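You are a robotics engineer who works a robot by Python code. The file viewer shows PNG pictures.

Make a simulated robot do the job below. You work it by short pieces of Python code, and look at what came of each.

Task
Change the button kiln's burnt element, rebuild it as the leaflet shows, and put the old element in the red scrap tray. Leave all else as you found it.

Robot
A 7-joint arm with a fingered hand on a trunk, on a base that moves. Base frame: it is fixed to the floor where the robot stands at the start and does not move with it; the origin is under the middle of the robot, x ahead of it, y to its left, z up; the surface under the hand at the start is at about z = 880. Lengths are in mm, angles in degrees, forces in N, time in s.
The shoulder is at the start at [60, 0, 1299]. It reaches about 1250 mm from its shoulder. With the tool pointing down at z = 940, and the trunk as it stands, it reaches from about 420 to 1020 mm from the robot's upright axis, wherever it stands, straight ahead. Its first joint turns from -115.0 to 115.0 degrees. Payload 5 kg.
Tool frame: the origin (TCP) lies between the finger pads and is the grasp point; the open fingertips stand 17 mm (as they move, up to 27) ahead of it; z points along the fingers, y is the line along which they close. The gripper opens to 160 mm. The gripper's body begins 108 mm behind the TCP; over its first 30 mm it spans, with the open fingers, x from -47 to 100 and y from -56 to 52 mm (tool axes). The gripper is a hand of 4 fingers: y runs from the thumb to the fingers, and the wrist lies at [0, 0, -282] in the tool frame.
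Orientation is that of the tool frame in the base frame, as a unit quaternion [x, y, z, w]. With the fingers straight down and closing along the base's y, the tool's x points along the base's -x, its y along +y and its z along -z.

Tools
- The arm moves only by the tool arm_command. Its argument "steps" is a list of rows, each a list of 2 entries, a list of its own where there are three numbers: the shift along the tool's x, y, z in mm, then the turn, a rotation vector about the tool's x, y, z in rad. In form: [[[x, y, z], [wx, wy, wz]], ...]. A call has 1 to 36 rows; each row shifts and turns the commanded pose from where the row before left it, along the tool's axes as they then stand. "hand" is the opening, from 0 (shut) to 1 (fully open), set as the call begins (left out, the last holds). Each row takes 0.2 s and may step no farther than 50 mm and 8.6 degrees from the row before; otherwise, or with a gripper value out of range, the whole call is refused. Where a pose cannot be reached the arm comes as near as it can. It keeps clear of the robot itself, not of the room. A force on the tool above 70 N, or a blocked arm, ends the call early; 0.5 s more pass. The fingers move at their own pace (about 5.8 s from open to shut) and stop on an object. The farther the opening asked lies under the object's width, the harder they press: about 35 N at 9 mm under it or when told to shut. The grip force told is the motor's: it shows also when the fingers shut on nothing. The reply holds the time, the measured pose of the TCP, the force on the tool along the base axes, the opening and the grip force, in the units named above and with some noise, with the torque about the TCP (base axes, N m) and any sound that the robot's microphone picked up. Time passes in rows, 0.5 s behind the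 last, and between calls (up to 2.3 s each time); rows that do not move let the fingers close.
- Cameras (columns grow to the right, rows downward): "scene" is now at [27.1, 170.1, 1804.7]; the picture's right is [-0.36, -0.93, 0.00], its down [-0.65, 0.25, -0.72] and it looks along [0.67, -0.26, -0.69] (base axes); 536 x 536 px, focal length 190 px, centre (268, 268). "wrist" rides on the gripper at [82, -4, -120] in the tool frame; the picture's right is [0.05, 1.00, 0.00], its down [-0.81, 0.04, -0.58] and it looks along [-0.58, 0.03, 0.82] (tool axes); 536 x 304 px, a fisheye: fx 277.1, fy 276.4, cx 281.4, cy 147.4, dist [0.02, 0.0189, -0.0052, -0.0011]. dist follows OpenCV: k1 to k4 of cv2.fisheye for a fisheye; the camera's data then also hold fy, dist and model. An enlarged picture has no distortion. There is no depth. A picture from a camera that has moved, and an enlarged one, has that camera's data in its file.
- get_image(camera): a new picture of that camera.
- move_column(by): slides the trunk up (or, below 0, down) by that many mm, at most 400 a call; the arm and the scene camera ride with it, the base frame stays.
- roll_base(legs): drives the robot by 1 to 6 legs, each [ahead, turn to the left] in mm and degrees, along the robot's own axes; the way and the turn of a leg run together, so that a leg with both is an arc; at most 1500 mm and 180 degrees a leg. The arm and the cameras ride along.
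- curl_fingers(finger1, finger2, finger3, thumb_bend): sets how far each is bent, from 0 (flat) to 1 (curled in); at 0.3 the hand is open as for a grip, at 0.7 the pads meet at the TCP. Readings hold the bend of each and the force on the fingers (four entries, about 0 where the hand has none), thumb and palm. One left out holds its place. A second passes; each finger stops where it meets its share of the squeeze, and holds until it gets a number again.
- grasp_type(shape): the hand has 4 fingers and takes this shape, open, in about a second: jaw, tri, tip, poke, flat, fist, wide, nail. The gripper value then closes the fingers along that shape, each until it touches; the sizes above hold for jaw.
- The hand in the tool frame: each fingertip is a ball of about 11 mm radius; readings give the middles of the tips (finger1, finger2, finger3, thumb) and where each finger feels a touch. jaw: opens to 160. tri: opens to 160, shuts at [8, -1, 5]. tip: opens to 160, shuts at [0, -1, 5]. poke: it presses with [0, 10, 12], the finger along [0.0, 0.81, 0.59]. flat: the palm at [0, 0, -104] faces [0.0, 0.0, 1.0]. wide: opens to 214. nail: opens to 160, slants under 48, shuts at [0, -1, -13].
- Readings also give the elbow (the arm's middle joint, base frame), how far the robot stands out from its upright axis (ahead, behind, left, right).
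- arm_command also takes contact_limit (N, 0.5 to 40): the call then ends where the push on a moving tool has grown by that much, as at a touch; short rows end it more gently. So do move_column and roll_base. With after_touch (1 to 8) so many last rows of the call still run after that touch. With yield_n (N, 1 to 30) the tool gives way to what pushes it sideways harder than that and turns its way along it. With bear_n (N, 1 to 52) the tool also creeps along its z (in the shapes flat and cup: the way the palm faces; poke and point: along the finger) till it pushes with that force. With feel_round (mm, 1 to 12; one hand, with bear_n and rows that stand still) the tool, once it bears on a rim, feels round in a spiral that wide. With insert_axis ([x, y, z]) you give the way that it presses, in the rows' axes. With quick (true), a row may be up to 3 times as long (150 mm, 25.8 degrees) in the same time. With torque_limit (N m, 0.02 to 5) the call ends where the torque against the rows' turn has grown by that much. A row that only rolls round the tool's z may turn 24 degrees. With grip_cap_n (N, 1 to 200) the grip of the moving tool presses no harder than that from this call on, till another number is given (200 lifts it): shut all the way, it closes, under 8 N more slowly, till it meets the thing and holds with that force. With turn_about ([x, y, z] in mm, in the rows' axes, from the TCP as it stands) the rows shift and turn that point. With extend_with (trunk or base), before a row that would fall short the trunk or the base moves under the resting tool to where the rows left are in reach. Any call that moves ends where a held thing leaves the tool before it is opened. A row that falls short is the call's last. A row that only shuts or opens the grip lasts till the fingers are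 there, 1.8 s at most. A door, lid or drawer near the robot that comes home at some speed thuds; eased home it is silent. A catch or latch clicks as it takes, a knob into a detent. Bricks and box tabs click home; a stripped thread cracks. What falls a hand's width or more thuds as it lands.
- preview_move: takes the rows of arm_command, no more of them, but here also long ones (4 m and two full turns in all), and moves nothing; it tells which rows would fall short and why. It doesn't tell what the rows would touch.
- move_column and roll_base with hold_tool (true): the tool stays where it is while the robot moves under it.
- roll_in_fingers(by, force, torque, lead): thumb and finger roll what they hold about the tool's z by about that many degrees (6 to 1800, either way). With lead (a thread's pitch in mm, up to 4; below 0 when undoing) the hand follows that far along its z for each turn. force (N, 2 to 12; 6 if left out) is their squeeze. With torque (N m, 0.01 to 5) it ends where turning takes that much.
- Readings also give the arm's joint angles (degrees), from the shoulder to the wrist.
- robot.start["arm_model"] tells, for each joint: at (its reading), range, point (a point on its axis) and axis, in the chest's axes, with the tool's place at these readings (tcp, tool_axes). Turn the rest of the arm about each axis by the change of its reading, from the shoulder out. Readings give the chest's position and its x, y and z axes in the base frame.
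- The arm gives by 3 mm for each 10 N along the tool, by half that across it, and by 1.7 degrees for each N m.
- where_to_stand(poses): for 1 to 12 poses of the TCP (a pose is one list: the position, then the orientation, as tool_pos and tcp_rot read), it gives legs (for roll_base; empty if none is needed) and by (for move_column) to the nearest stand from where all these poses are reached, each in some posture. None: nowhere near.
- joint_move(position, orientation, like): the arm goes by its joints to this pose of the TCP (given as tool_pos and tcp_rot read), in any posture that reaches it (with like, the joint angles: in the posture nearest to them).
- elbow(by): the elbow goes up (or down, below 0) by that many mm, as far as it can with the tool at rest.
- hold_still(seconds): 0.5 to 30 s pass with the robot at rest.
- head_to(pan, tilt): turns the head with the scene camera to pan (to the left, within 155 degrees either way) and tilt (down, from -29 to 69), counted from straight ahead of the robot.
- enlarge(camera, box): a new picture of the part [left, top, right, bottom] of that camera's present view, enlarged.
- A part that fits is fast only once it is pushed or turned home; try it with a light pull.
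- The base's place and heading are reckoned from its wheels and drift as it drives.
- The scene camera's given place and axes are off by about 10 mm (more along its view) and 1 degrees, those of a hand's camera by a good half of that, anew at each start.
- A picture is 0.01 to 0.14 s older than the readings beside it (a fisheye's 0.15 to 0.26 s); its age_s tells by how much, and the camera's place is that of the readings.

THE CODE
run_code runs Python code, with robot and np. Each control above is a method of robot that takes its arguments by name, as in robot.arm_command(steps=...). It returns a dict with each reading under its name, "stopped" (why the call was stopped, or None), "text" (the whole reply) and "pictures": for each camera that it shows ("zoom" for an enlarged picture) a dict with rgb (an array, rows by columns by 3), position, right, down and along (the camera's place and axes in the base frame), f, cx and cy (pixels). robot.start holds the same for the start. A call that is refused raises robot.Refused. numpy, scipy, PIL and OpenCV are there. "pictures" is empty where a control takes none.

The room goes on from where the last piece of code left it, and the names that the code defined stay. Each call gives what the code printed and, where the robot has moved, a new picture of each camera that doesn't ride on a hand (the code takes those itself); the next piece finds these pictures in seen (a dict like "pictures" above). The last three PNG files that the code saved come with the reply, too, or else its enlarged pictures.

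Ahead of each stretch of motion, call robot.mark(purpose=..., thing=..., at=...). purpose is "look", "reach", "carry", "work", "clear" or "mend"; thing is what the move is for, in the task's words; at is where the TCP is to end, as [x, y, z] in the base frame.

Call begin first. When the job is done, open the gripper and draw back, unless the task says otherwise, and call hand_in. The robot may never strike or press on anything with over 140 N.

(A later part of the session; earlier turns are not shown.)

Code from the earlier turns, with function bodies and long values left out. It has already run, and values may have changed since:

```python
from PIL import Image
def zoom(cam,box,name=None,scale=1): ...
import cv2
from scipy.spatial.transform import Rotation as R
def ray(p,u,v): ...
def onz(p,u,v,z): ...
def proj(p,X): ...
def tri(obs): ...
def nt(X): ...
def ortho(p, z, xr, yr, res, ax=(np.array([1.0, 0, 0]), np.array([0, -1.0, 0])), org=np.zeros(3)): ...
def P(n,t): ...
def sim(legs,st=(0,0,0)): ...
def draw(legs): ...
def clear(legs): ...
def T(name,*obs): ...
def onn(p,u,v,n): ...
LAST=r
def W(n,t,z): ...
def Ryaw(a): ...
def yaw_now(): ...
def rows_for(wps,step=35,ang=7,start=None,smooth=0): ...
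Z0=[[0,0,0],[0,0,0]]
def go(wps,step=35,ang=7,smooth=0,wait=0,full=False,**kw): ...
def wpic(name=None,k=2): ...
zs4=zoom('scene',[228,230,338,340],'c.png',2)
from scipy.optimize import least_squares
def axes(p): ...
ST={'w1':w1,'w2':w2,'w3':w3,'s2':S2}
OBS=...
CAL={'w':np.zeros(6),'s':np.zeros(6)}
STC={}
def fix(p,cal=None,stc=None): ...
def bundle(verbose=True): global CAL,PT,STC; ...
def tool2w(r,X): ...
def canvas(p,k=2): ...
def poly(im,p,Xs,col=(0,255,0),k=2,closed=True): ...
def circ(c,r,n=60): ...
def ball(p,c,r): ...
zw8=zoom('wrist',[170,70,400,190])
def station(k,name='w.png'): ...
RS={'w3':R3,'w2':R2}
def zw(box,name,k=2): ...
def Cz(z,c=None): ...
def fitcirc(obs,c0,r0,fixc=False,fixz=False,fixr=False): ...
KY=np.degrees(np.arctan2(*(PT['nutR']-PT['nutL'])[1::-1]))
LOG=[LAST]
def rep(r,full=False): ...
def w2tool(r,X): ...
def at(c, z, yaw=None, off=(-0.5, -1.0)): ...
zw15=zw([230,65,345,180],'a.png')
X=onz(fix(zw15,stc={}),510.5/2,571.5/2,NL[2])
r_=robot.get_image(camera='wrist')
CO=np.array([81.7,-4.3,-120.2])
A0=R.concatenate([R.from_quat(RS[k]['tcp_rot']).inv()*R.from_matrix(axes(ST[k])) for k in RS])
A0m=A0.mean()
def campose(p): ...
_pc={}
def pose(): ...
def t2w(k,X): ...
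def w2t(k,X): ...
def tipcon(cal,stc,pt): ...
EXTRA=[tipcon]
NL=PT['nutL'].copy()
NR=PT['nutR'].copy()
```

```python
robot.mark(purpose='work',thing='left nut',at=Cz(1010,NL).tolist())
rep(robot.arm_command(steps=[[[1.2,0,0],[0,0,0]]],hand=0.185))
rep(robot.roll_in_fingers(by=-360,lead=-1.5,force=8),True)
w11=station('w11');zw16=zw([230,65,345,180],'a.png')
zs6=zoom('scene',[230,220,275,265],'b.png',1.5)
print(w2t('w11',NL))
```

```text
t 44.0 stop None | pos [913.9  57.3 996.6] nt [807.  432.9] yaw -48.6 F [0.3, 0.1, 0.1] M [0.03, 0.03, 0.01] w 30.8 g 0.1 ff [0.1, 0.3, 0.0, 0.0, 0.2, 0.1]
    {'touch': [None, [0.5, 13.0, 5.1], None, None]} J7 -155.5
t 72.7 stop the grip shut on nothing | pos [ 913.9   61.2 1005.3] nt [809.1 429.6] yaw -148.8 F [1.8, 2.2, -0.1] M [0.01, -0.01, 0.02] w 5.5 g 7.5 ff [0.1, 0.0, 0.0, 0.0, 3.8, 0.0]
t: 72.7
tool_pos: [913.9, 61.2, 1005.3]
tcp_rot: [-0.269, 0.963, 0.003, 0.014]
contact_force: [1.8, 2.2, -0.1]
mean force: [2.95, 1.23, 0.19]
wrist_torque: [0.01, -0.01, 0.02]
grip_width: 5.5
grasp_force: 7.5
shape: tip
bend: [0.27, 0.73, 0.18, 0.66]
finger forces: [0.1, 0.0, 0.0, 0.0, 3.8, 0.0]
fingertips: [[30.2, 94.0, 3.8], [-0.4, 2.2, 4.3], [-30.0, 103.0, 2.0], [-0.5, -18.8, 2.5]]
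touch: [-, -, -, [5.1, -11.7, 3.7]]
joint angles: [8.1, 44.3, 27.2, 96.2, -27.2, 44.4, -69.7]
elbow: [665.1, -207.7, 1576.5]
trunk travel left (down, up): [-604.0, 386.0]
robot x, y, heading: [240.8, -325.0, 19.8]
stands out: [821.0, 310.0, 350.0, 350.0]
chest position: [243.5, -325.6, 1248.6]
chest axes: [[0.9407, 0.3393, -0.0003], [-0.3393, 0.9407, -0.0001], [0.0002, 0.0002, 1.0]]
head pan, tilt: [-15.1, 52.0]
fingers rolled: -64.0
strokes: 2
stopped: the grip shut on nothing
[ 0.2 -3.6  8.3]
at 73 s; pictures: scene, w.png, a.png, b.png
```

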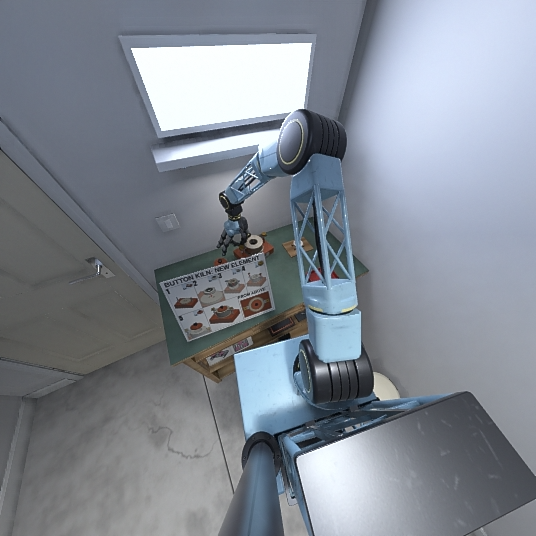

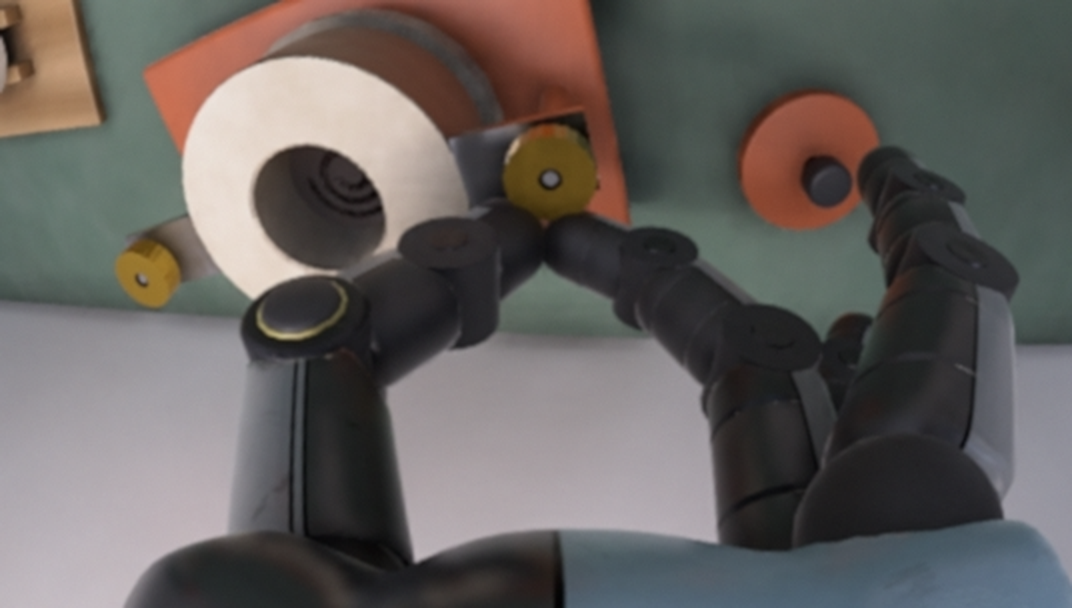

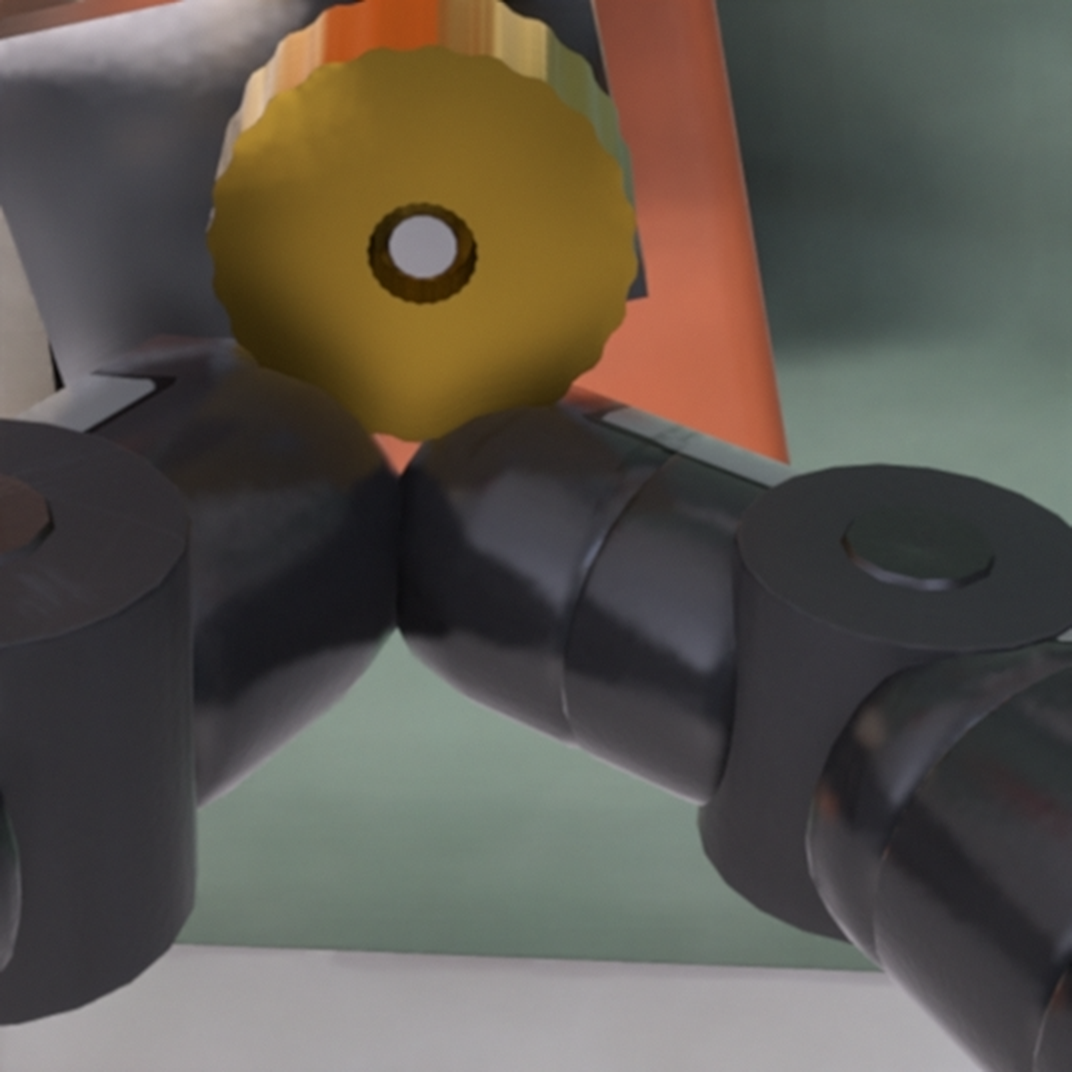

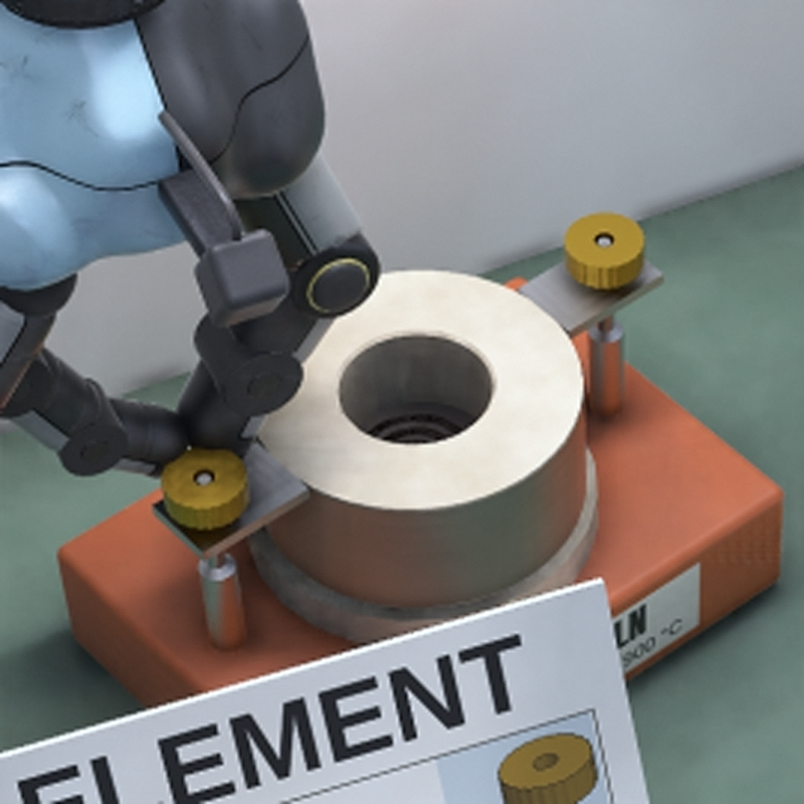

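```python
zw17=zw([40,0,330,170],'a.png')
zw18=zw([50,100,110,160],'b.png')
X=onz(fix(zw16),423/2,246/2,NL[2]);print(X,X-NL,w2t('w11',X))
p,Q=pose();print(p,np.degrees((Ryaw(yaw_now()).inv()*Q).as_rotvec()))
```

```text
[900.3  45.5 997.2] [-14.7 -13.2   0. ] [19.6 -7.3  7.7]
[ 913.1   61.7 1005.5] [ 0.1 -1.8  0. ]
at 73 s; pictures: a.png, b.png
```

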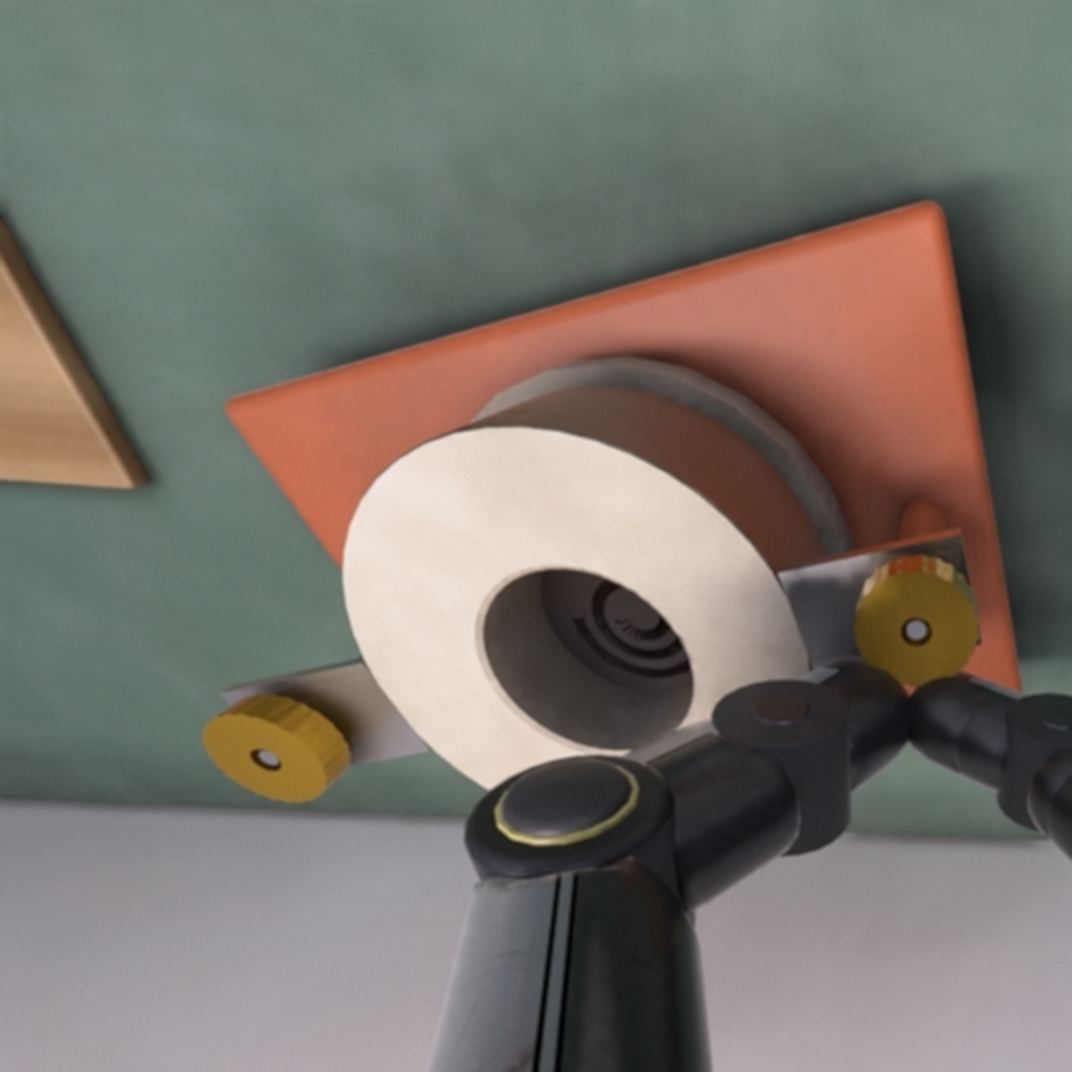

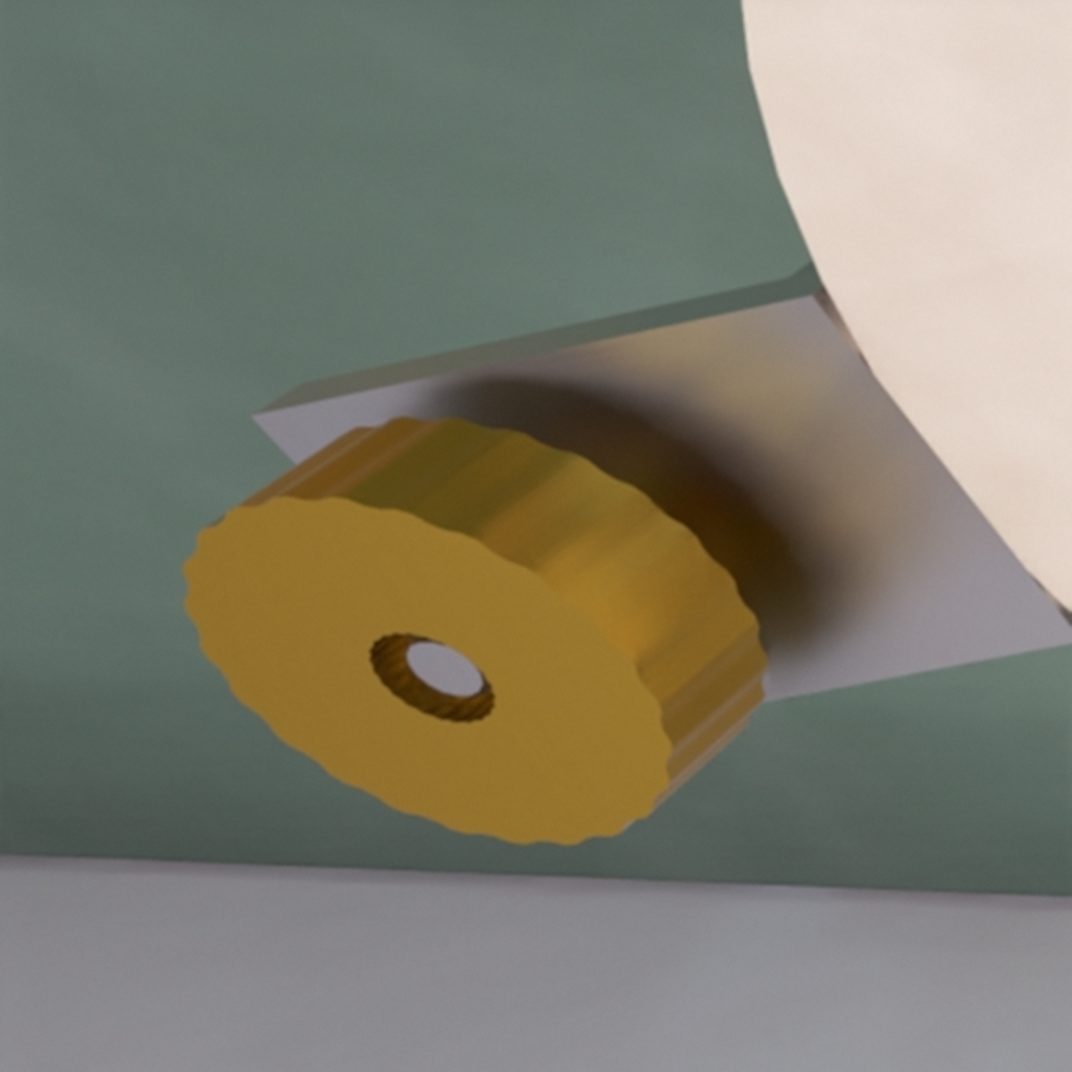

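```python
NL0,NR0,KY0=NL.copy(),NR.copy(),KY
NL=X.copy();NR=onz(fix(zw18),444/2,670/2,NR0[2]);print(NL,NR,NR-NR0,np.linalg.norm(NR-NL),np.degrees(np.arctan2(*(NR-NL)[1::-1])))
print('board',onz(fix(zw17),135/2,489/2,883.7),PT['bBL'])
def nutprof(p,c,z,name=None):
    q=fix(p);ang=np.radians(np.arange(0,360,0.5));rad=np.arange(10,16,0.05)
    im=ortho(q,z,(-20,20),(-20,20),0.05,org=np.array(c))
    if name: Image.fromarray(im).save(name)
    return im
X0=onz(fix(zw15),510.5/2,571.5/2,NL[2])
a=nutprof(zw15,X0,998.1);b=nutprof(zw16,NL,998.1)
for im in (a,b):
    cv2.circle(im,(400,400),262,(255,0,0),1);cv2.circle(im,(400,400),65,(255,0,0),1)
    for t_ in range(0,360,15): cv2.line(im,(int(400+230*np.cos(np.radians(t_))),int(400+230*np.sin(np.radians(t_)))),(int(400+250*np.cos(np.radians(t_))),int(400+250*np.sin(np.radians(t_)))),(0,0,255),1)
Image.fromarray(np.hstack([a,b])).save('a.png')
```

```text
[900.3  45.5 997.2] [1016.7  -64.5  997.3] [-4.  -3.1  0. ] 160.11953270778343 -43.352606686788
board [1055.8 -176.2  883.7] [1054.  -172.   883.7]
at 73 s; pictures: a.png
```

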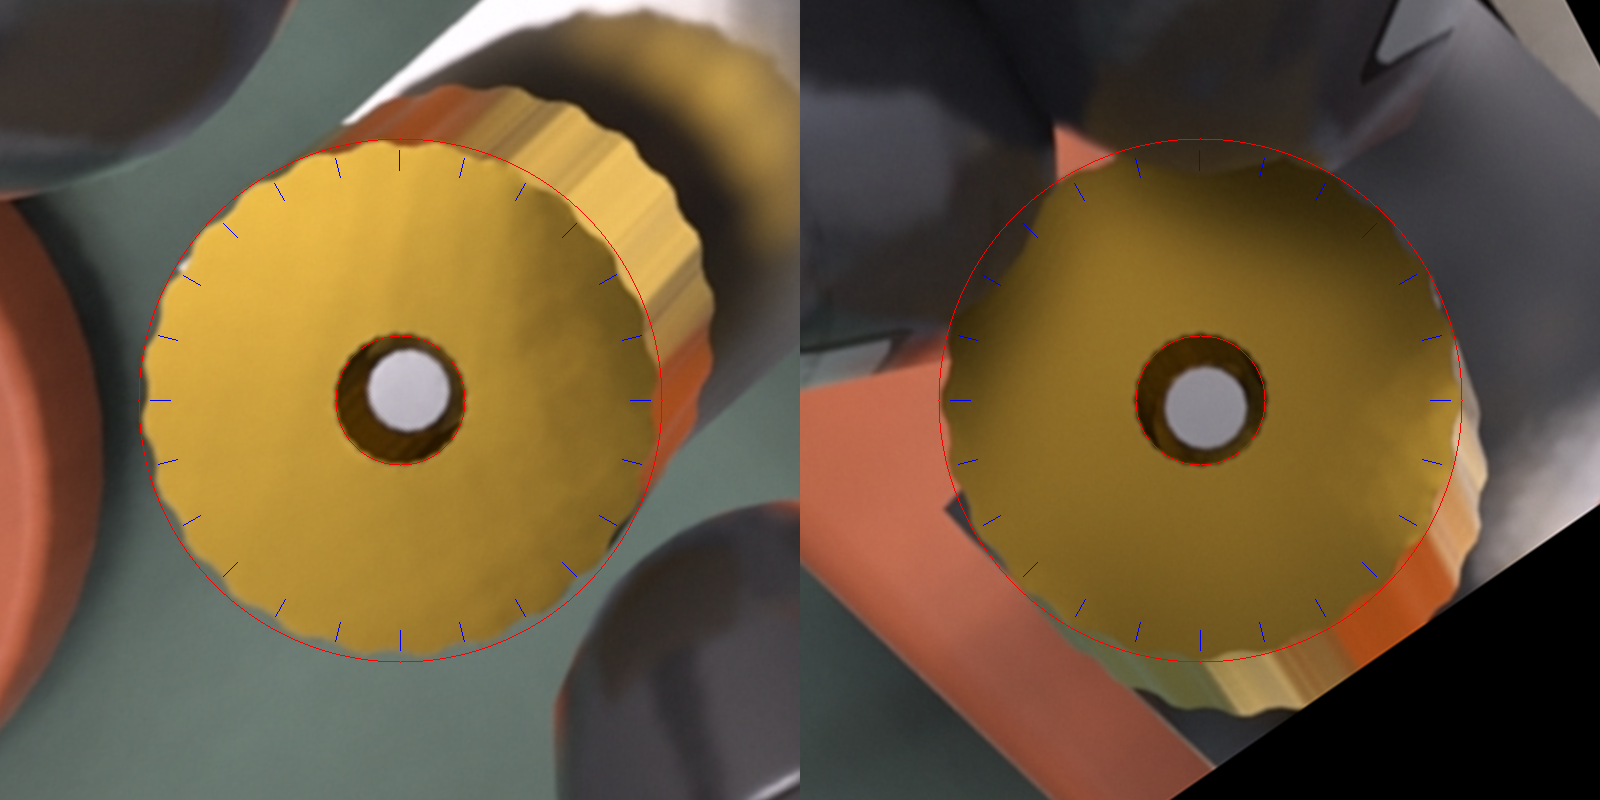

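```python
KY=np.degrees(np.arctan2(*(NR-NL)[1::-1]))
robot.mark(purpose='mend',thing='left nut',at=Cz(1005,NL).tolist())
rows=[Z0]+rows_for([(at(NL,1007,-149,(0,-0.5)),-149,10),(at(NL,1005,-235,(0,-0.5)),-235)],ang=8.4)
rep(robot.arm_command(steps=rows,hand=0.27))
def wz(X,half=50,name=None,k=2):
    st=[s_ for s_ in ST if s_[0]=='w'][-1];u,v=proj(fix(ST[st]),X)
    return zw([int(max(0,u-half)),int(max(0,v-half)),int(min(536,u+half)),int(min(304,v+half))],name,k)
NST=[11]
def newst(name=None):
    NST[0]+=1;k='w%d'%NST[0];station(k,name);return k
def hole(p,c,z):
    im=ortho(fix(p),z,(-20,20),(-20,20),0.1,org=np.array(c)).astype(float)
    im=cv2.GaussianBlur(im,(0,0),1)
    yel=(im[...,0]+im[...,1])/2-im[...,2]
    yy,xx=np.mgrid[:400,:400]
    best=None
    # matched filter: non-yellow disc r=3.25 inside yellow ring
    kk=np.hypot(*np.mgrid[-45:46,-45:46]);K_=((kk>33)&(kk<42))/((kk>33)&(kk<42)).sum()-((kk<32)&(kk>22))/((kk<32)&(kk>22)).sum()
    s_=cv2.filter2D(np.log(np.clip(yel,12,None)),-1,K_);s_[np.hypot(xx-200,yy-200)>95]=-9
    i,j=np.unravel_index(s_.argmax(),s_.shape)
    return np.array([c[0]+20-i*0.1,c[1]+20-j*0.1,z]),s_.max()
k=newst('w.png');z_=wz(NL,55,'a.png');h,sc=hole(z_,NL,998.1);print(h,sc,w2t(k,h),pose()[0],np.degrees((Ryaw(yaw_now()).inv()*pose()[1]).as_rotvec()))
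print(hole(zw16,NL,998.1),hole(zw15,NL0,998.1))
```

```text
t 76.7 stop None | pos [ 899.2   44.3 1004.6] nt [787.7 436.2] yaw 124.7 F [-0.7, -0.7, 0.1] M [-0.02, 0.02, 0.03] w 45.1 g 0.0 ff [0.0, 0.1, 0.0, 0.1, 0.0, 0.0]
    {} J7 0.1
[898.3  47.  998.1] 0.3264205408509087 [ 2.4 -1.5  5.7] [ 900.9   45.8 1003.8] [ 0.2  0.1 -0. ]
(array([900.6,  45.6, 998.1]), np.float64(0.839701759262666)) (array([914.9,  58.7, 998.1]), np.float64(1.0449840601466234))
at 77 s; pictures: scene, w.png, a.png
```

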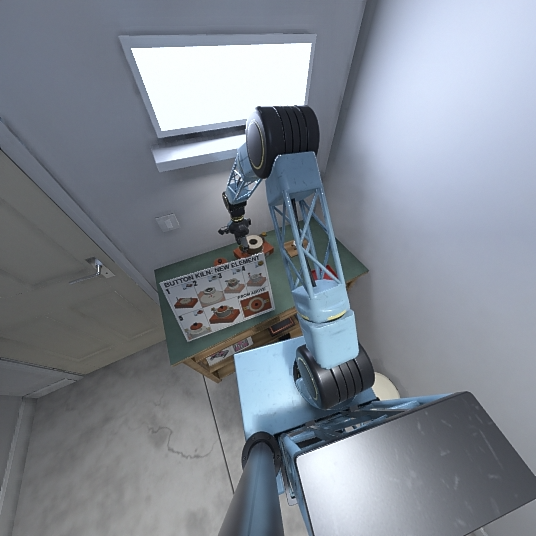

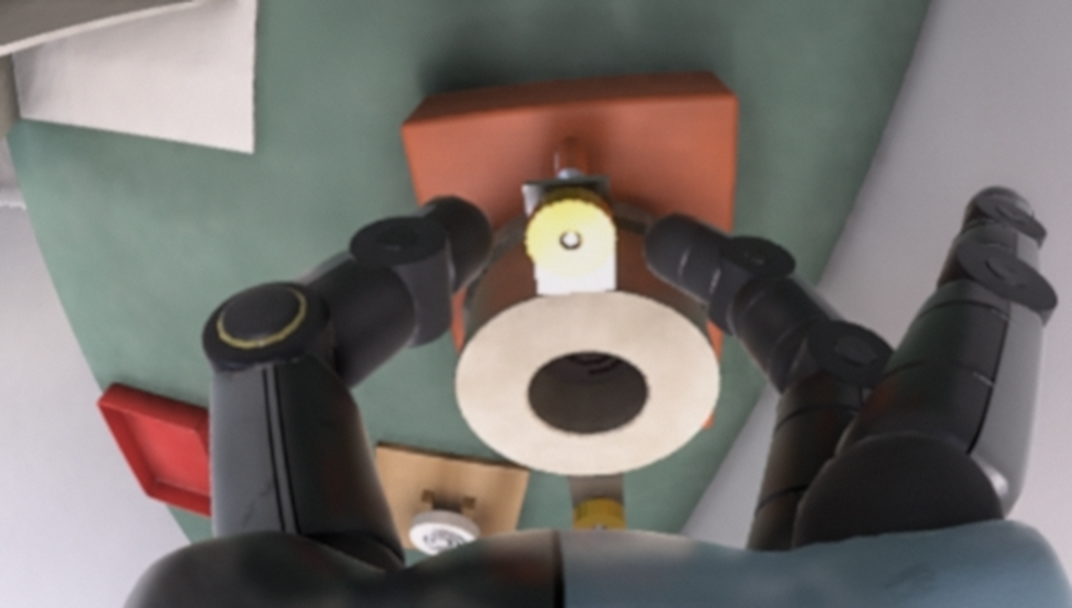

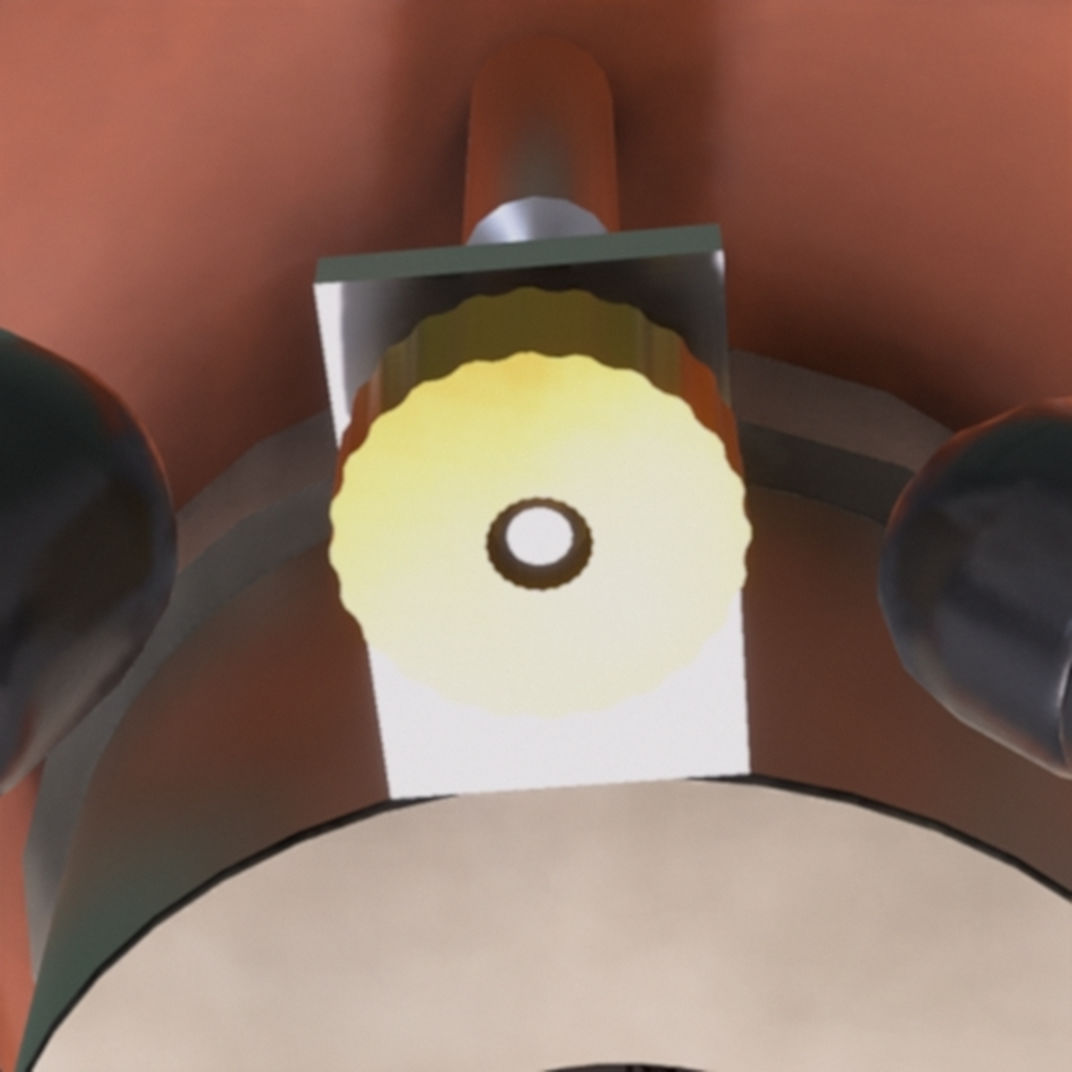

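```python
zw19=z_
OBS['nutL2']=[(zw16,423,246),(zw19,540,535.5)];OBS['earL2_f']=[(zw17,961,534),(zw19,314,284)];OBS['earL2_b']=[(zw16,648,296),(zw19,724,251)]
OBS['footR'].append((ST['w12'],253,154));OBS['bFL'].append((ST['w12'],378,447));OBS['bBL'].append((ST['w12'],529,471));OBS['bBL'].append((zw17,135,489))
EXTRA.append(lambda cal,stc,pt:np.array([(pt['nutL2'][2]-pt['nutL'][2])/0.2,(pt['earL2_f'][2]-pt['earL_f'][2])/0.3,(pt['earL2_b'][2]-pt['earL_f'][2])/0.3]))
bundle()
def hole(p,c,z,rng=6):
    im=ortho(fix(p),z,(-20,20),(-20,20),0.1,org=np.array(c)).astype(float)
    lum=cv2.GaussianBlur(im[...,0]+im[...,1],(0,0),0.8)
    yy,xx=np.mgrid[:400,:400]
    kk=np.hypot(*np.mgrid[-45:46,-45:46]);o=(kk>33)&(kk<39);i_=(kk<32.5)&(kk>28);K_=o/o.sum()-i_/i_.sum()
    s_=cv2.filter2D(np.log(lum+20),-1,K_);s_[np.hypot(xx-200,yy-200)>rng*10]=-9
    i,j=np.unravel_index(s_.argmax(),s_.shape)
    return np.array([c[0]+20-i*0.1,c[1]+20-j*0.1,z]),round(s_.max(),2)
print(hole(zw19,NL,998.1),hole(zw16,NL,998.1),hole(zw15,NL0,998.1))
print(w2t('w12',PT['nutL2']))
```

```text
nutL [914.4  58.7 997.1] [808.2 432. ] [0.5 0.7 1.9 1.2 0.7 0.6 0.8]
nutR [1019.6  -61.   997.2] [834.5 589.2] [1.9 0.9 1.3 0.4]
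earL_f [895.9  59.9 983.8] [793.1 421.2] [0.9 0.9]
earR_f [1018.3  -79.2  983.6] [823.9 604. ] [0.7 1.1 1.3]
earL_if [922.6  30.  983.9] [800.  460.8] [0.3 1.3 0.5 1.5 1.2 0.4 1. ]
labTL [875.4  -2.  915.6] [743.  463.1] [0.6 1.7 0.9 0.4]
labTR [954.  -91.6 915.7] [762.7 580.7] [0.8 1.3 0.8 1.  0.6]
labBL [874.5  -2.  886.7] [742.2 462.5] [0.6 1.8 2.9]
labBR [953.7 -92.1 886.2] [762.1 580.9] [0.1 2.6 1.1 0.6 1. ]
kFL [851.5  27.8 921.7] [738.5 425.1] [1.2 1.4 2.2 2.9]
kFR [ 980.3 -119.3  921.8] [770.4 618.1] [2.9 3.3 1.3 2.2]
kBL [953.4 117.8 921.7] [872.5 402.3] [0.4 1.1 1.5 2.2]
kBR [1082.9  -29.5  921.6] [904.9 595.8] [1.7 2.1 3.5 1.8]
bFL [ 949.1 -231.   886.1] [685.  696.5] [ 1.8  1.2  0.8  0.3 15.9]
bFR [1028.7 -367.1  886.1] [681.  854.1] [0.6 0.8]
bBR [1131.8 -308.   885.9] [799.7 858.3] [2.  0.6 1.7]
bBL [1050.9 -171.2  886.6] [803.1 699.4] [ 1.   0.7  0.3 18.7  3.6]
leafTR [ 742.5  -89.8 1142.3] [583.8 467.6] [1.  2.1 1.3 3. ]
footR [776.8 -71.9 879.6] [622.4 470.5] [1.8 1.7 1.3 0.4 0.4 1.8 8.5]
footL [588.9 299.9 879.5] [658.7  55.4] [1.  1.8 0.4]
gus [731.3  -3.8 882.7] [619.6 388.7] [0.3 0.9 0.6]
tabFL [322.6 252.  876. ] [407.  -44.2] [0.7 0.7 0.5]
earR_b [1037.3  -62.5  985.1] [848.8 599.8] [0.1 0.1]
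earR_if [991.6 -49.  984.4] [817.  564.2] [0.2 1.4 1.1 1.9]
earR_ib [1011.2  -32.   984.4] [842.7 560.1] [0.1 0.3 0.1]
earL_ib [942.   46.9 983.9] [825.4 456.6] [0.7 2.4 0.6 2.  1.  0.5 0.7]
nutL2 [901.   46.2 997. ] [790.2 435.5] [2.2 2.3]
earL2_f [883.1  45.6 983.6] [774.7 426.7] [2.  0.5]
earL2_b [901.5  63.7 984. ] [799.8 421. ] [5.5 6.2]
cal [-1.39, 7.59, -8.84, -0.48, -0.37, -0.36] [6.02, -4.23, 0.34, -0.86, 0.12, -0.54] sd [0.38, 0.47, 0.85, 0.08, 0.08, 0.11] nutL sd [0.3 0.3 0.8] cost 143.90823819491703
{'s2': [0.01, -0.01, 0.0, -0.0, 0.0, -0.0], 'w1': [0.39, -0.22, 0.05, 0.07, -0.04, -0.02], 'w10': [-0.12, -0.28, -0.47, 0.02, -0.01, 0.0], 'w11': [-0.18, 0.23, 0.6, -0.02, 0.0, 0.11], 'w12': [0.11, 0.14, 0.05, -0.07, 0.13, -0.2], 'w2': [-0.58, -0.9, -0.41, 0.08, -0.05, 0.1], 'w3': [-0.02, -0.12, -0.54, 0.03, -0.02, -0.03], 'w4': [0.06, 0.61, 0.16, -0.06, 0.01, -0.01], 'w5': [-0.06, 0.93, 0.67, -0.07, -0.02, 0.01], 'w6': [-0.02, 0.6, -0.0, -0.04, -0.0, -0.01], 'w9': [0.26, -0.72, -0.04, 0.04, 0.01, 0.0]}
(array([900.7,  46.3, 998.1]), np.float64(0.82)) (array([901.1,  46.2, 998.1]), np.float64(0.74)) (array([914.6,  58.6, 998.1]), np.float64(0.79))
[0.3 0.3 6.7]
at 77 s; pictures: none, as the robot has not moved
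```

```python
p=wpic();print(p['position'],ST['w12']['position'],p['age_s'],ST['w12']['age_s'],zw19['age_s'],zw19['position'],np.abs(p['rgb'].astype(int)-ST['w12']['rgb']).mean())
p['st']='w12'
im=canvas(p,2)
for n in ('bFL','bBL','bFR','bBR','footR','footL','gus'):
    u,v=proj(fix(p),PT[n])*2;cv2.circle(im,(int(u),int(v)),4,(0,255,0),1);print(n,u,v)
Image.fromarray(im).save('w.png')
zw20=zw([170,200,290,290],'a.png');zw21=zw([0,10,160,120],'b.png')
```

```text
[ 851.4  110.7 1124.1] [ 851.4  110.7 1124.1] 0.205 0.205 0.205 [ 851.4  110.7 1124.1] 1.2651974502487562
bFL 392.856875078689 452.7532250664095
bBL 547.6793886305585 471.8418090585401
bFR 408.37724748965 548.9254900747567
bBR 530.0759963911297 563.6133923989512
footR 256.12209666922524 161.9468473517104
footL 379.7956118945248 -562.4503632060414
gus 230.99962373235343 12.85771759875422
at 77 s; pictures: w.png, a.png, b.png
```

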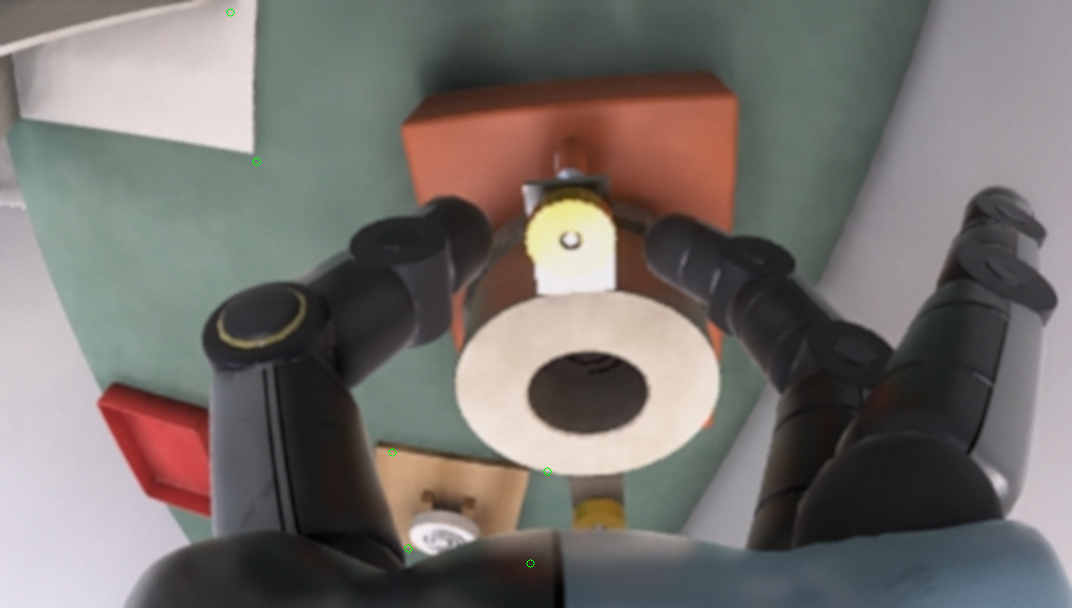

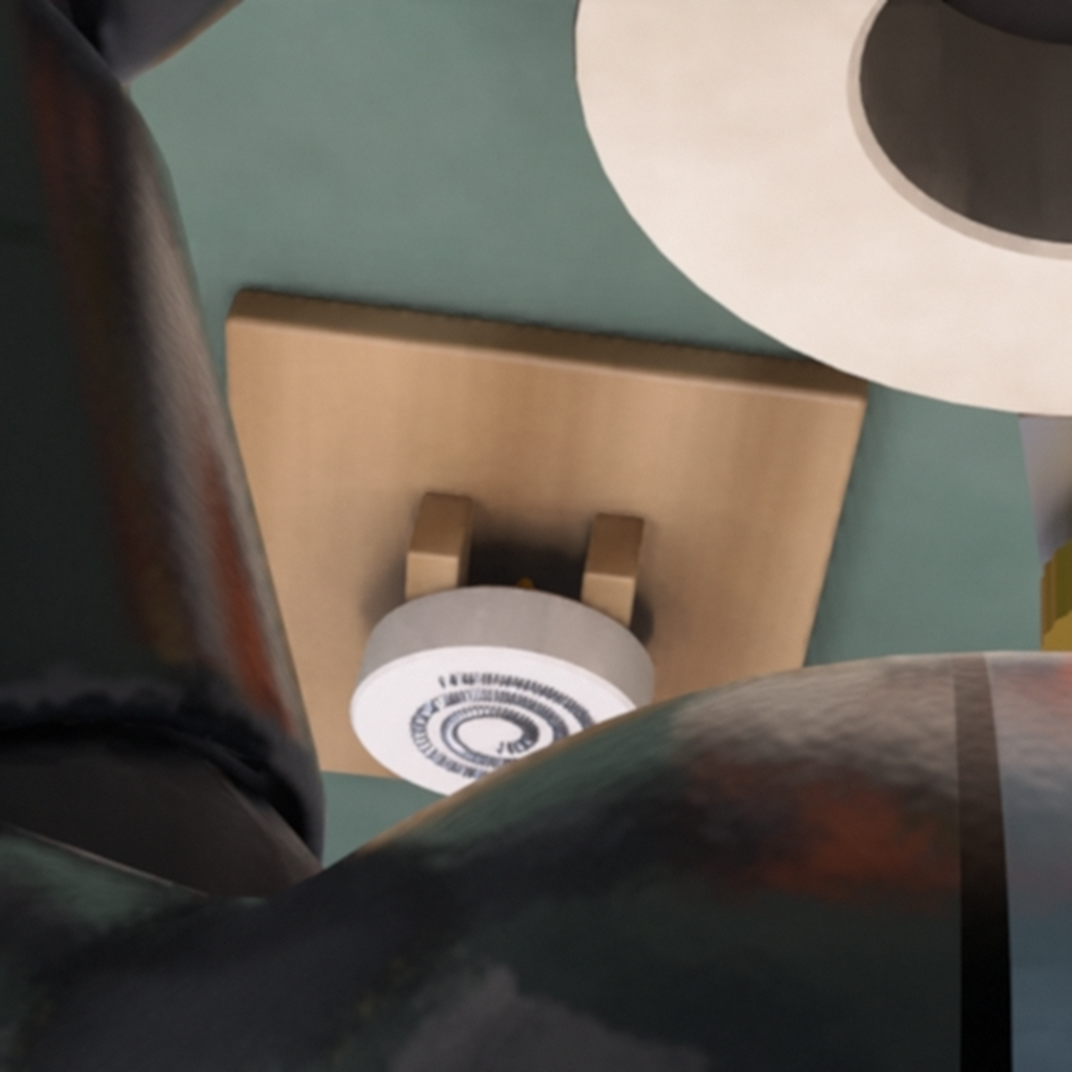

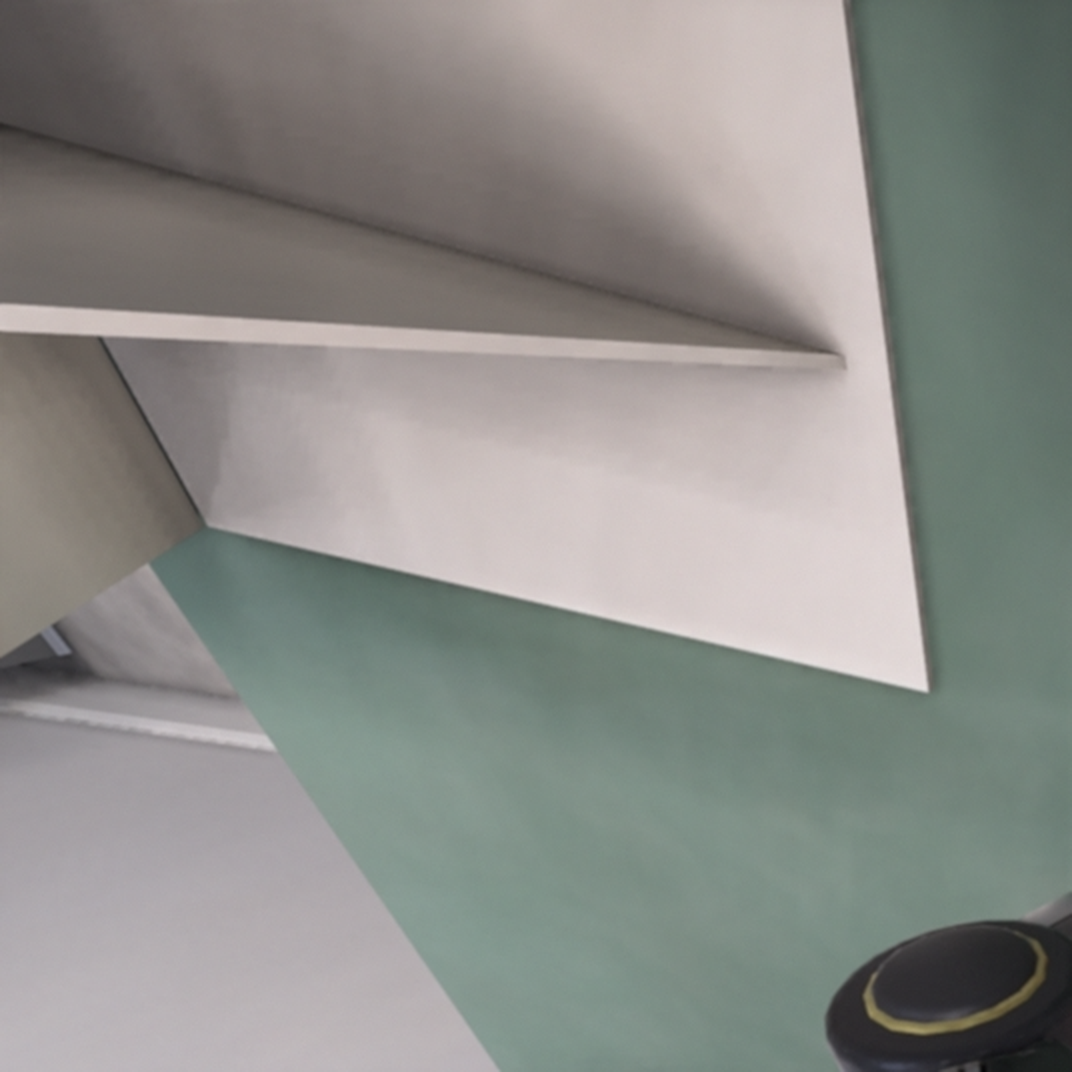

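```python
def cp(k): return campose(ST[k])[0]
TW={'w2':((cp('w2')-W(658.7,258.2,1289.5))/7,35/7),'w3':((cp('w3')-cp('w2'))/11,75/11),'w5':((cp('w5')-cp('w4'))/6,0.2),'w9':(np.array([3.6,-6.8,-7.5]),0),'w10':(np.array([0,0,-10.5]),0),'w12':(np.zeros(3),-86/11),'w4':(np.array([0,0,-5.]),0)}
LAM={k:0 for k in TW}
def fix(p,cal=None,stc=None,lam=None):
    cal=CAL if cal is None else cal;stc=STC if stc is None else stc;lam=LAM if lam is None else lam
    k=p['st'];A=axes(ST[k]);c=cal[k[0]]+stc.get(k,np.zeros(6))
    Rm=R.from_rotvec(A@np.radians(c[3:])).as_matrix()
    q=dict(p);q['position']=np.array(p['position'])+A@c[:3]
    if k in TW:
        Rz=R.from_rotvec([0,0,-np.radians(TW[k][1])*lam[k]]).as_matrix();o=CP[k]
        q['position']=o+Rz@(q['position']-o)-lam[k]*TW[k][0];Rm=Rz@Rm
    for a in ('right','down','along'): q[a]=Rm@p[a]
    return q
CP={k:cp(k) for k in TW}
def bundle(verbose=True):
    global CAL,STC,PT,LAM
    names=list(OBS);sts=sorted({p['st'] for n in names for p,_,_ in OBS[n]});lk=list(TW)
    X0=[tri([(fix(p),u/2,v/2) for p,u,v in OBS[n]])[0] for n in names]
    def unpack(x):
        cal={'w':x[:6],'s':x[6:12]};stc={k:x[12+6*i:18+6*i] for i,k in enumerate(sts)}
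        return cal,stc,dict(zip(names,x[12+6*len(sts):-len(lk)].reshape(-1,3))),dict(zip(lk,x[-len(lk):]))
    def f(x,show=False):
        cal,stc,pt,lam=unpack(x);e=[cal['w']/([4,4,8]+[.5]*3),cal['s']/([10]*3+[1]*3),(x[-len(lk):]-0.1)/0.2]
        for k in sts: e.append(stc[k]/([.4]*3+[.06]*3))
        cache={}
        for n in names:
            ee=[]
            for p,u,v in OBS[n]:
                if id(p) not in cache: cache[id(p)]=fix(p,cal,stc,lam)
                d=proj(cache[id(p)],pt[n])-[u/2,v/2];ee.append(d*2);e.append(d/(1.6 if n[0] in 'kb' else 0.7))
            if show: print(n,pt[n],nt(pt[n])[:2],np.round([np.linalg.norm(a) for a in ee],1))
        for a,b in [('nutL','nutR'),('earL_f','earR_f'),('labTL','labTR'),('labBL','labBR'),('bFL','bBR'),('bFL','bFR'),('bFL','bBL'),('footR','footL'),('kFL','kBR'),('kFR','kBL'),('kFL','kFR')]:
            e.append([(pt[a][2]-pt[b][2])/0.5])
        for g in EXTRA: e.append(g(cal,stc,pt))
        return np.concatenate(e)
    x0=np.concatenate([CAL['w'],CAL['s']]+[STC.get(k,np.zeros(6)) for k in sts]+X0+[[LAM[k] for k in lk]])
    sol=least_squares(f,x0,loss='soft_l1',f_scale=2)
    CAL,STC,PT,LAM=unpack(sol.x)
    if verbose: f(sol.x,True)
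    sd=np.sqrt(np.diag(np.linalg.inv(sol.jac.T@sol.jac)))
    print('cal',np.round(CAL['w'],2).tolist(),np.round(CAL['s'],2).tolist(),'sd',np.round(sd[:6],2).tolist(),'cost',sol.cost,{k:round(v,2) for k,v in LAM.items()})
    if verbose: print({k:np.round(v,2).tolist() for k,v in STC.items()})
def tipcon(cal,stc,pt):
    e=[]
    q=fix(zw8,cal,{},{'w3':0})
    for X,uv in [([0,34.6,6.3],(792,524)),([0,-37.1,4.2],(256,497))]:
        e+=list((proj(q,t2w('w3',X))*2-uv)/5.)
    q=fix(zs4,cal,stc)
    for X,uv in [([30,124.4,-14.7],(350+826/2.5,534/2.5)),([-30,124.4,-14.7],(350+577/2.5,672/2.5)),([0,-37.1,4.2],(350+196/2.5,190/2.5))]:
        e+=list((proj(q,t2w('w3',X))*2-uv)/4.)
    e.append((pt['nutL'][2]-997.6)/1.2)
    return np.array(e)
EXTRA[0]=tipcon
OBS['footR'][-1]=(zw21,929,692);OBS['bFL'][-1]=(zw20,229,322);OBS['bBL'][-2]=(zw20,865,406);OBS['gus'].append((zw21,845,367))
bundle()
print(hole(zw19,NL,998.1),hole(zw16,NL,998.1))
```

```text
nutL [914.9  58.3 997.1] [808.4 432.6] [0.6 0.3 1.4 1.3 0.6 0.1 0.4]
nutR [1020.7  -61.6  997.3] [835.1 590.2] [2.3 0.9 1.3 0.2]
earL_f [896.3  59.4 984. ] [793.2 421.9] [0.9 1. ]
earR_f [1019.4  -79.9  983.9] [824.4 605.1] [0.8 1.1 1.3]
earL_if [923.2  29.3 984. ] [800.2 461.6] [0.4 1.2 0.7 1.6 1.2 0.4 0.7]
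labTL [876.1  -2.9 915.3] [743.2 464.1] [0.6 1.6 1.  0.5]
labTR [955.1 -92.5 915.5] [763. 582.] [1.1 1.7 0.6 1.1 1. ]
labBL [875.1  -2.8 886.3] [742.4 463.6] [0.4 2.  2.8]
labBR [954.7 -93.1 886. ] [762.4 582.2] [0.6 2.4 1.  0.5 0.7]
kFL [852.   27.  921.5] [738.5 426. ] [1.3 1.2 2.4 2.6]
kFR [ 981.5 -120.3  921.6] [770.9 619.5] [3.4 3.  1.2 2.4]
kBL [954.  117.4 921.6] [872.8 403. ] [0.5 1.1 1.7 3.1]
kBR [1084.3  -30.   921.5] [905.8 597. ] [1.4 1.2 4.  1.5]
bFL [ 950.3 -232.2  886.7] [685.4 698.1] [2.7 1.5 0.9 0.2 1.1]
bFR [1029.8 -368.4  886.7] [681.2 855.8] [0.9 1.3]
bBR [1133.4 -309.1  886.7] [800.5 860. ] [2.2 0.9 1.8]
bBL [1052.  -172.5  887. ] [803.3 701. ] [2.4 0.5 0.8 1.3 1.8]
leafTR [ 742.7  -90.8 1142.5] [583.5 468.6] [0.9 1.8 1.  1.6]
footR [778.2 -73.6 880.8] [622.7 472.6] [1.  0.8 1.1 0.4 1.3 0.9 0.9]
footL [589.3 297.9 880.6] [657.9  57.3] [2.3 2.1 1.1]
gus [731.6  -4.7 882. ] [619.4 389.6] [0.6 0.6 0.3 0.3]
tabFL [322.2 250.1 875.5] [405.7 -42.8] [0.7 0.5 0.6]
earR_b [1038.4  -63.1  985.4] [849.4 600.9] [0.2 0.3]
earR_if [992.5 -49.8 984.8] [817.3 565.4] [0.2 1.4 1.4 2. ]
earR_ib [1012.1  -32.7  984.9] [843.  561.2] [0.1 0.1 0.1]
earL_ib [942.7  46.3 984. ] [825.7 457.4] [0.9 2.6 0.5 1.6 0.7 0.3 0.5]
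nutL2 [900.2  46.4 997. ] [789.6 435. ] [0.7 0.8]
earL2_f [882.1  45.1 984.1] [773.5 426.6] [0.4 0.1]
earL2_b [900.1  63.9 984.1] [798.7 420. ] [0.6 0.5]
cal [-1.09, 7.66, -10.17, -0.39, -0.43, -0.38] [4.59, -3.15, -0.86, -0.78, 0.24, -0.68] sd [0.39, 0.48, 0.83, 0.07, 0.08, 0.1] cost 50.12604670848638 {'w2': np.float64(-0.03), 'w3': np.float64(-0.02), 'w5': np.float64(-0.02), 'w9': np.float64(-0.1), 'w10': np.float64(0.02), 'w12': np.float64(0.42), 'w4': np.float64(0.05)}
{'s2': [0.01, -0.0, -0.0, -0.0, 0.0, -0.0], 'w1': [0.11, -0.04, 0.32, -0.01, -0.01, -0.06], 'w10': [-0.25, -0.64, -0.35, 0.04, -0.01, 0.0], 'w11': [0.35, 0.11, 0.17, -0.01, 0.03, 0.01], 'w12': [-0.11, 0.11, -0.11, 0.01, -0.0, -0.0], 'w2': [-0.5, -0.41, -0.26, 0.02, -0.06, 0.09], 'w3': [0.08, -0.18, -0.68, 0.03, -0.01, 0.0], 'w4': [0.2, 0.29, 0.26, -0.02, 0.04, -0.02], 'w5': [0.17, 0.61, 0.58, -0.05, 0.02, 0.0], 'w6': [-0.09, 0.23, 0.02, -0.02, -0.01, -0.01], 'w9': [-0.03, -0.09, -0.06, 0.01, 0.01, -0.01]}
(array([900. ,  46.5, 998.1]), np.float64(0.84)) (array([900.2,  46.3, 998.1]), np.float64(0.76))
at 77 s; pictures: none, as the robot has not moved
```

```python
NL=PT['nutL2'].copy()
robot.mark(purpose='work',thing='left nut',at=Cz(1005,NL).tolist())
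rep(robot.arm_command(steps=rows_for([(at(NL,1004.2,-235,(0,0)),-235)])+[Z0],hand=0.2))
rep(robot.arm_command(steps=[Z0,Z0],hand=0.1,grip_cap_n=14));print(pose()[0],LAST['fingertips'])
def rollrows(deg,dz=0,step=20):
    # deg: + is counter-clockwise from above; dz: up
    n=int(np.ceil(abs(deg)/step));return [[[0,0,-dz/n],[0,0,-np.radians(deg)/n]]]*n
```

```text
t 77.5 stop None | pos [ 899.7   46.3 1004.7] nt [789.1 434.8] yaw 125.1 F [-0.2, 0.6, -0.2] M [0.0, 0.03, -0.02] w 35.1 g 6.1 ff [0.0, 0.0, 0.0, 0.0, 0.1, 0.1]
    {} J7 0.0
t 79.4 stop None | pos [ 899.1   45.7 1004.7] nt [788.3 435. ] yaw 125.2 F [0.8, 2.2, -0.7] M [0.03, -0.04, 0.01] w 23.6 g 13.4 ff [0.0, 11.4, 0.0, 0.0, 9.9, 0.0]
    {'mean force': [0.63, 0.44, 0.12], 'touch': [None, [0.3, 12.5, 5.0], None, [0.2, -11.8, 3.8]]} J7 0.0
[ 901.1   45.3 1003.7] [[30.2, 96.5, 3.0], [-0.2, 21.3, 5.8], [-30.3, 96.9, 4.3], [0.1, -21.2, 2.5]]
at 79 s; pictures: scene
```

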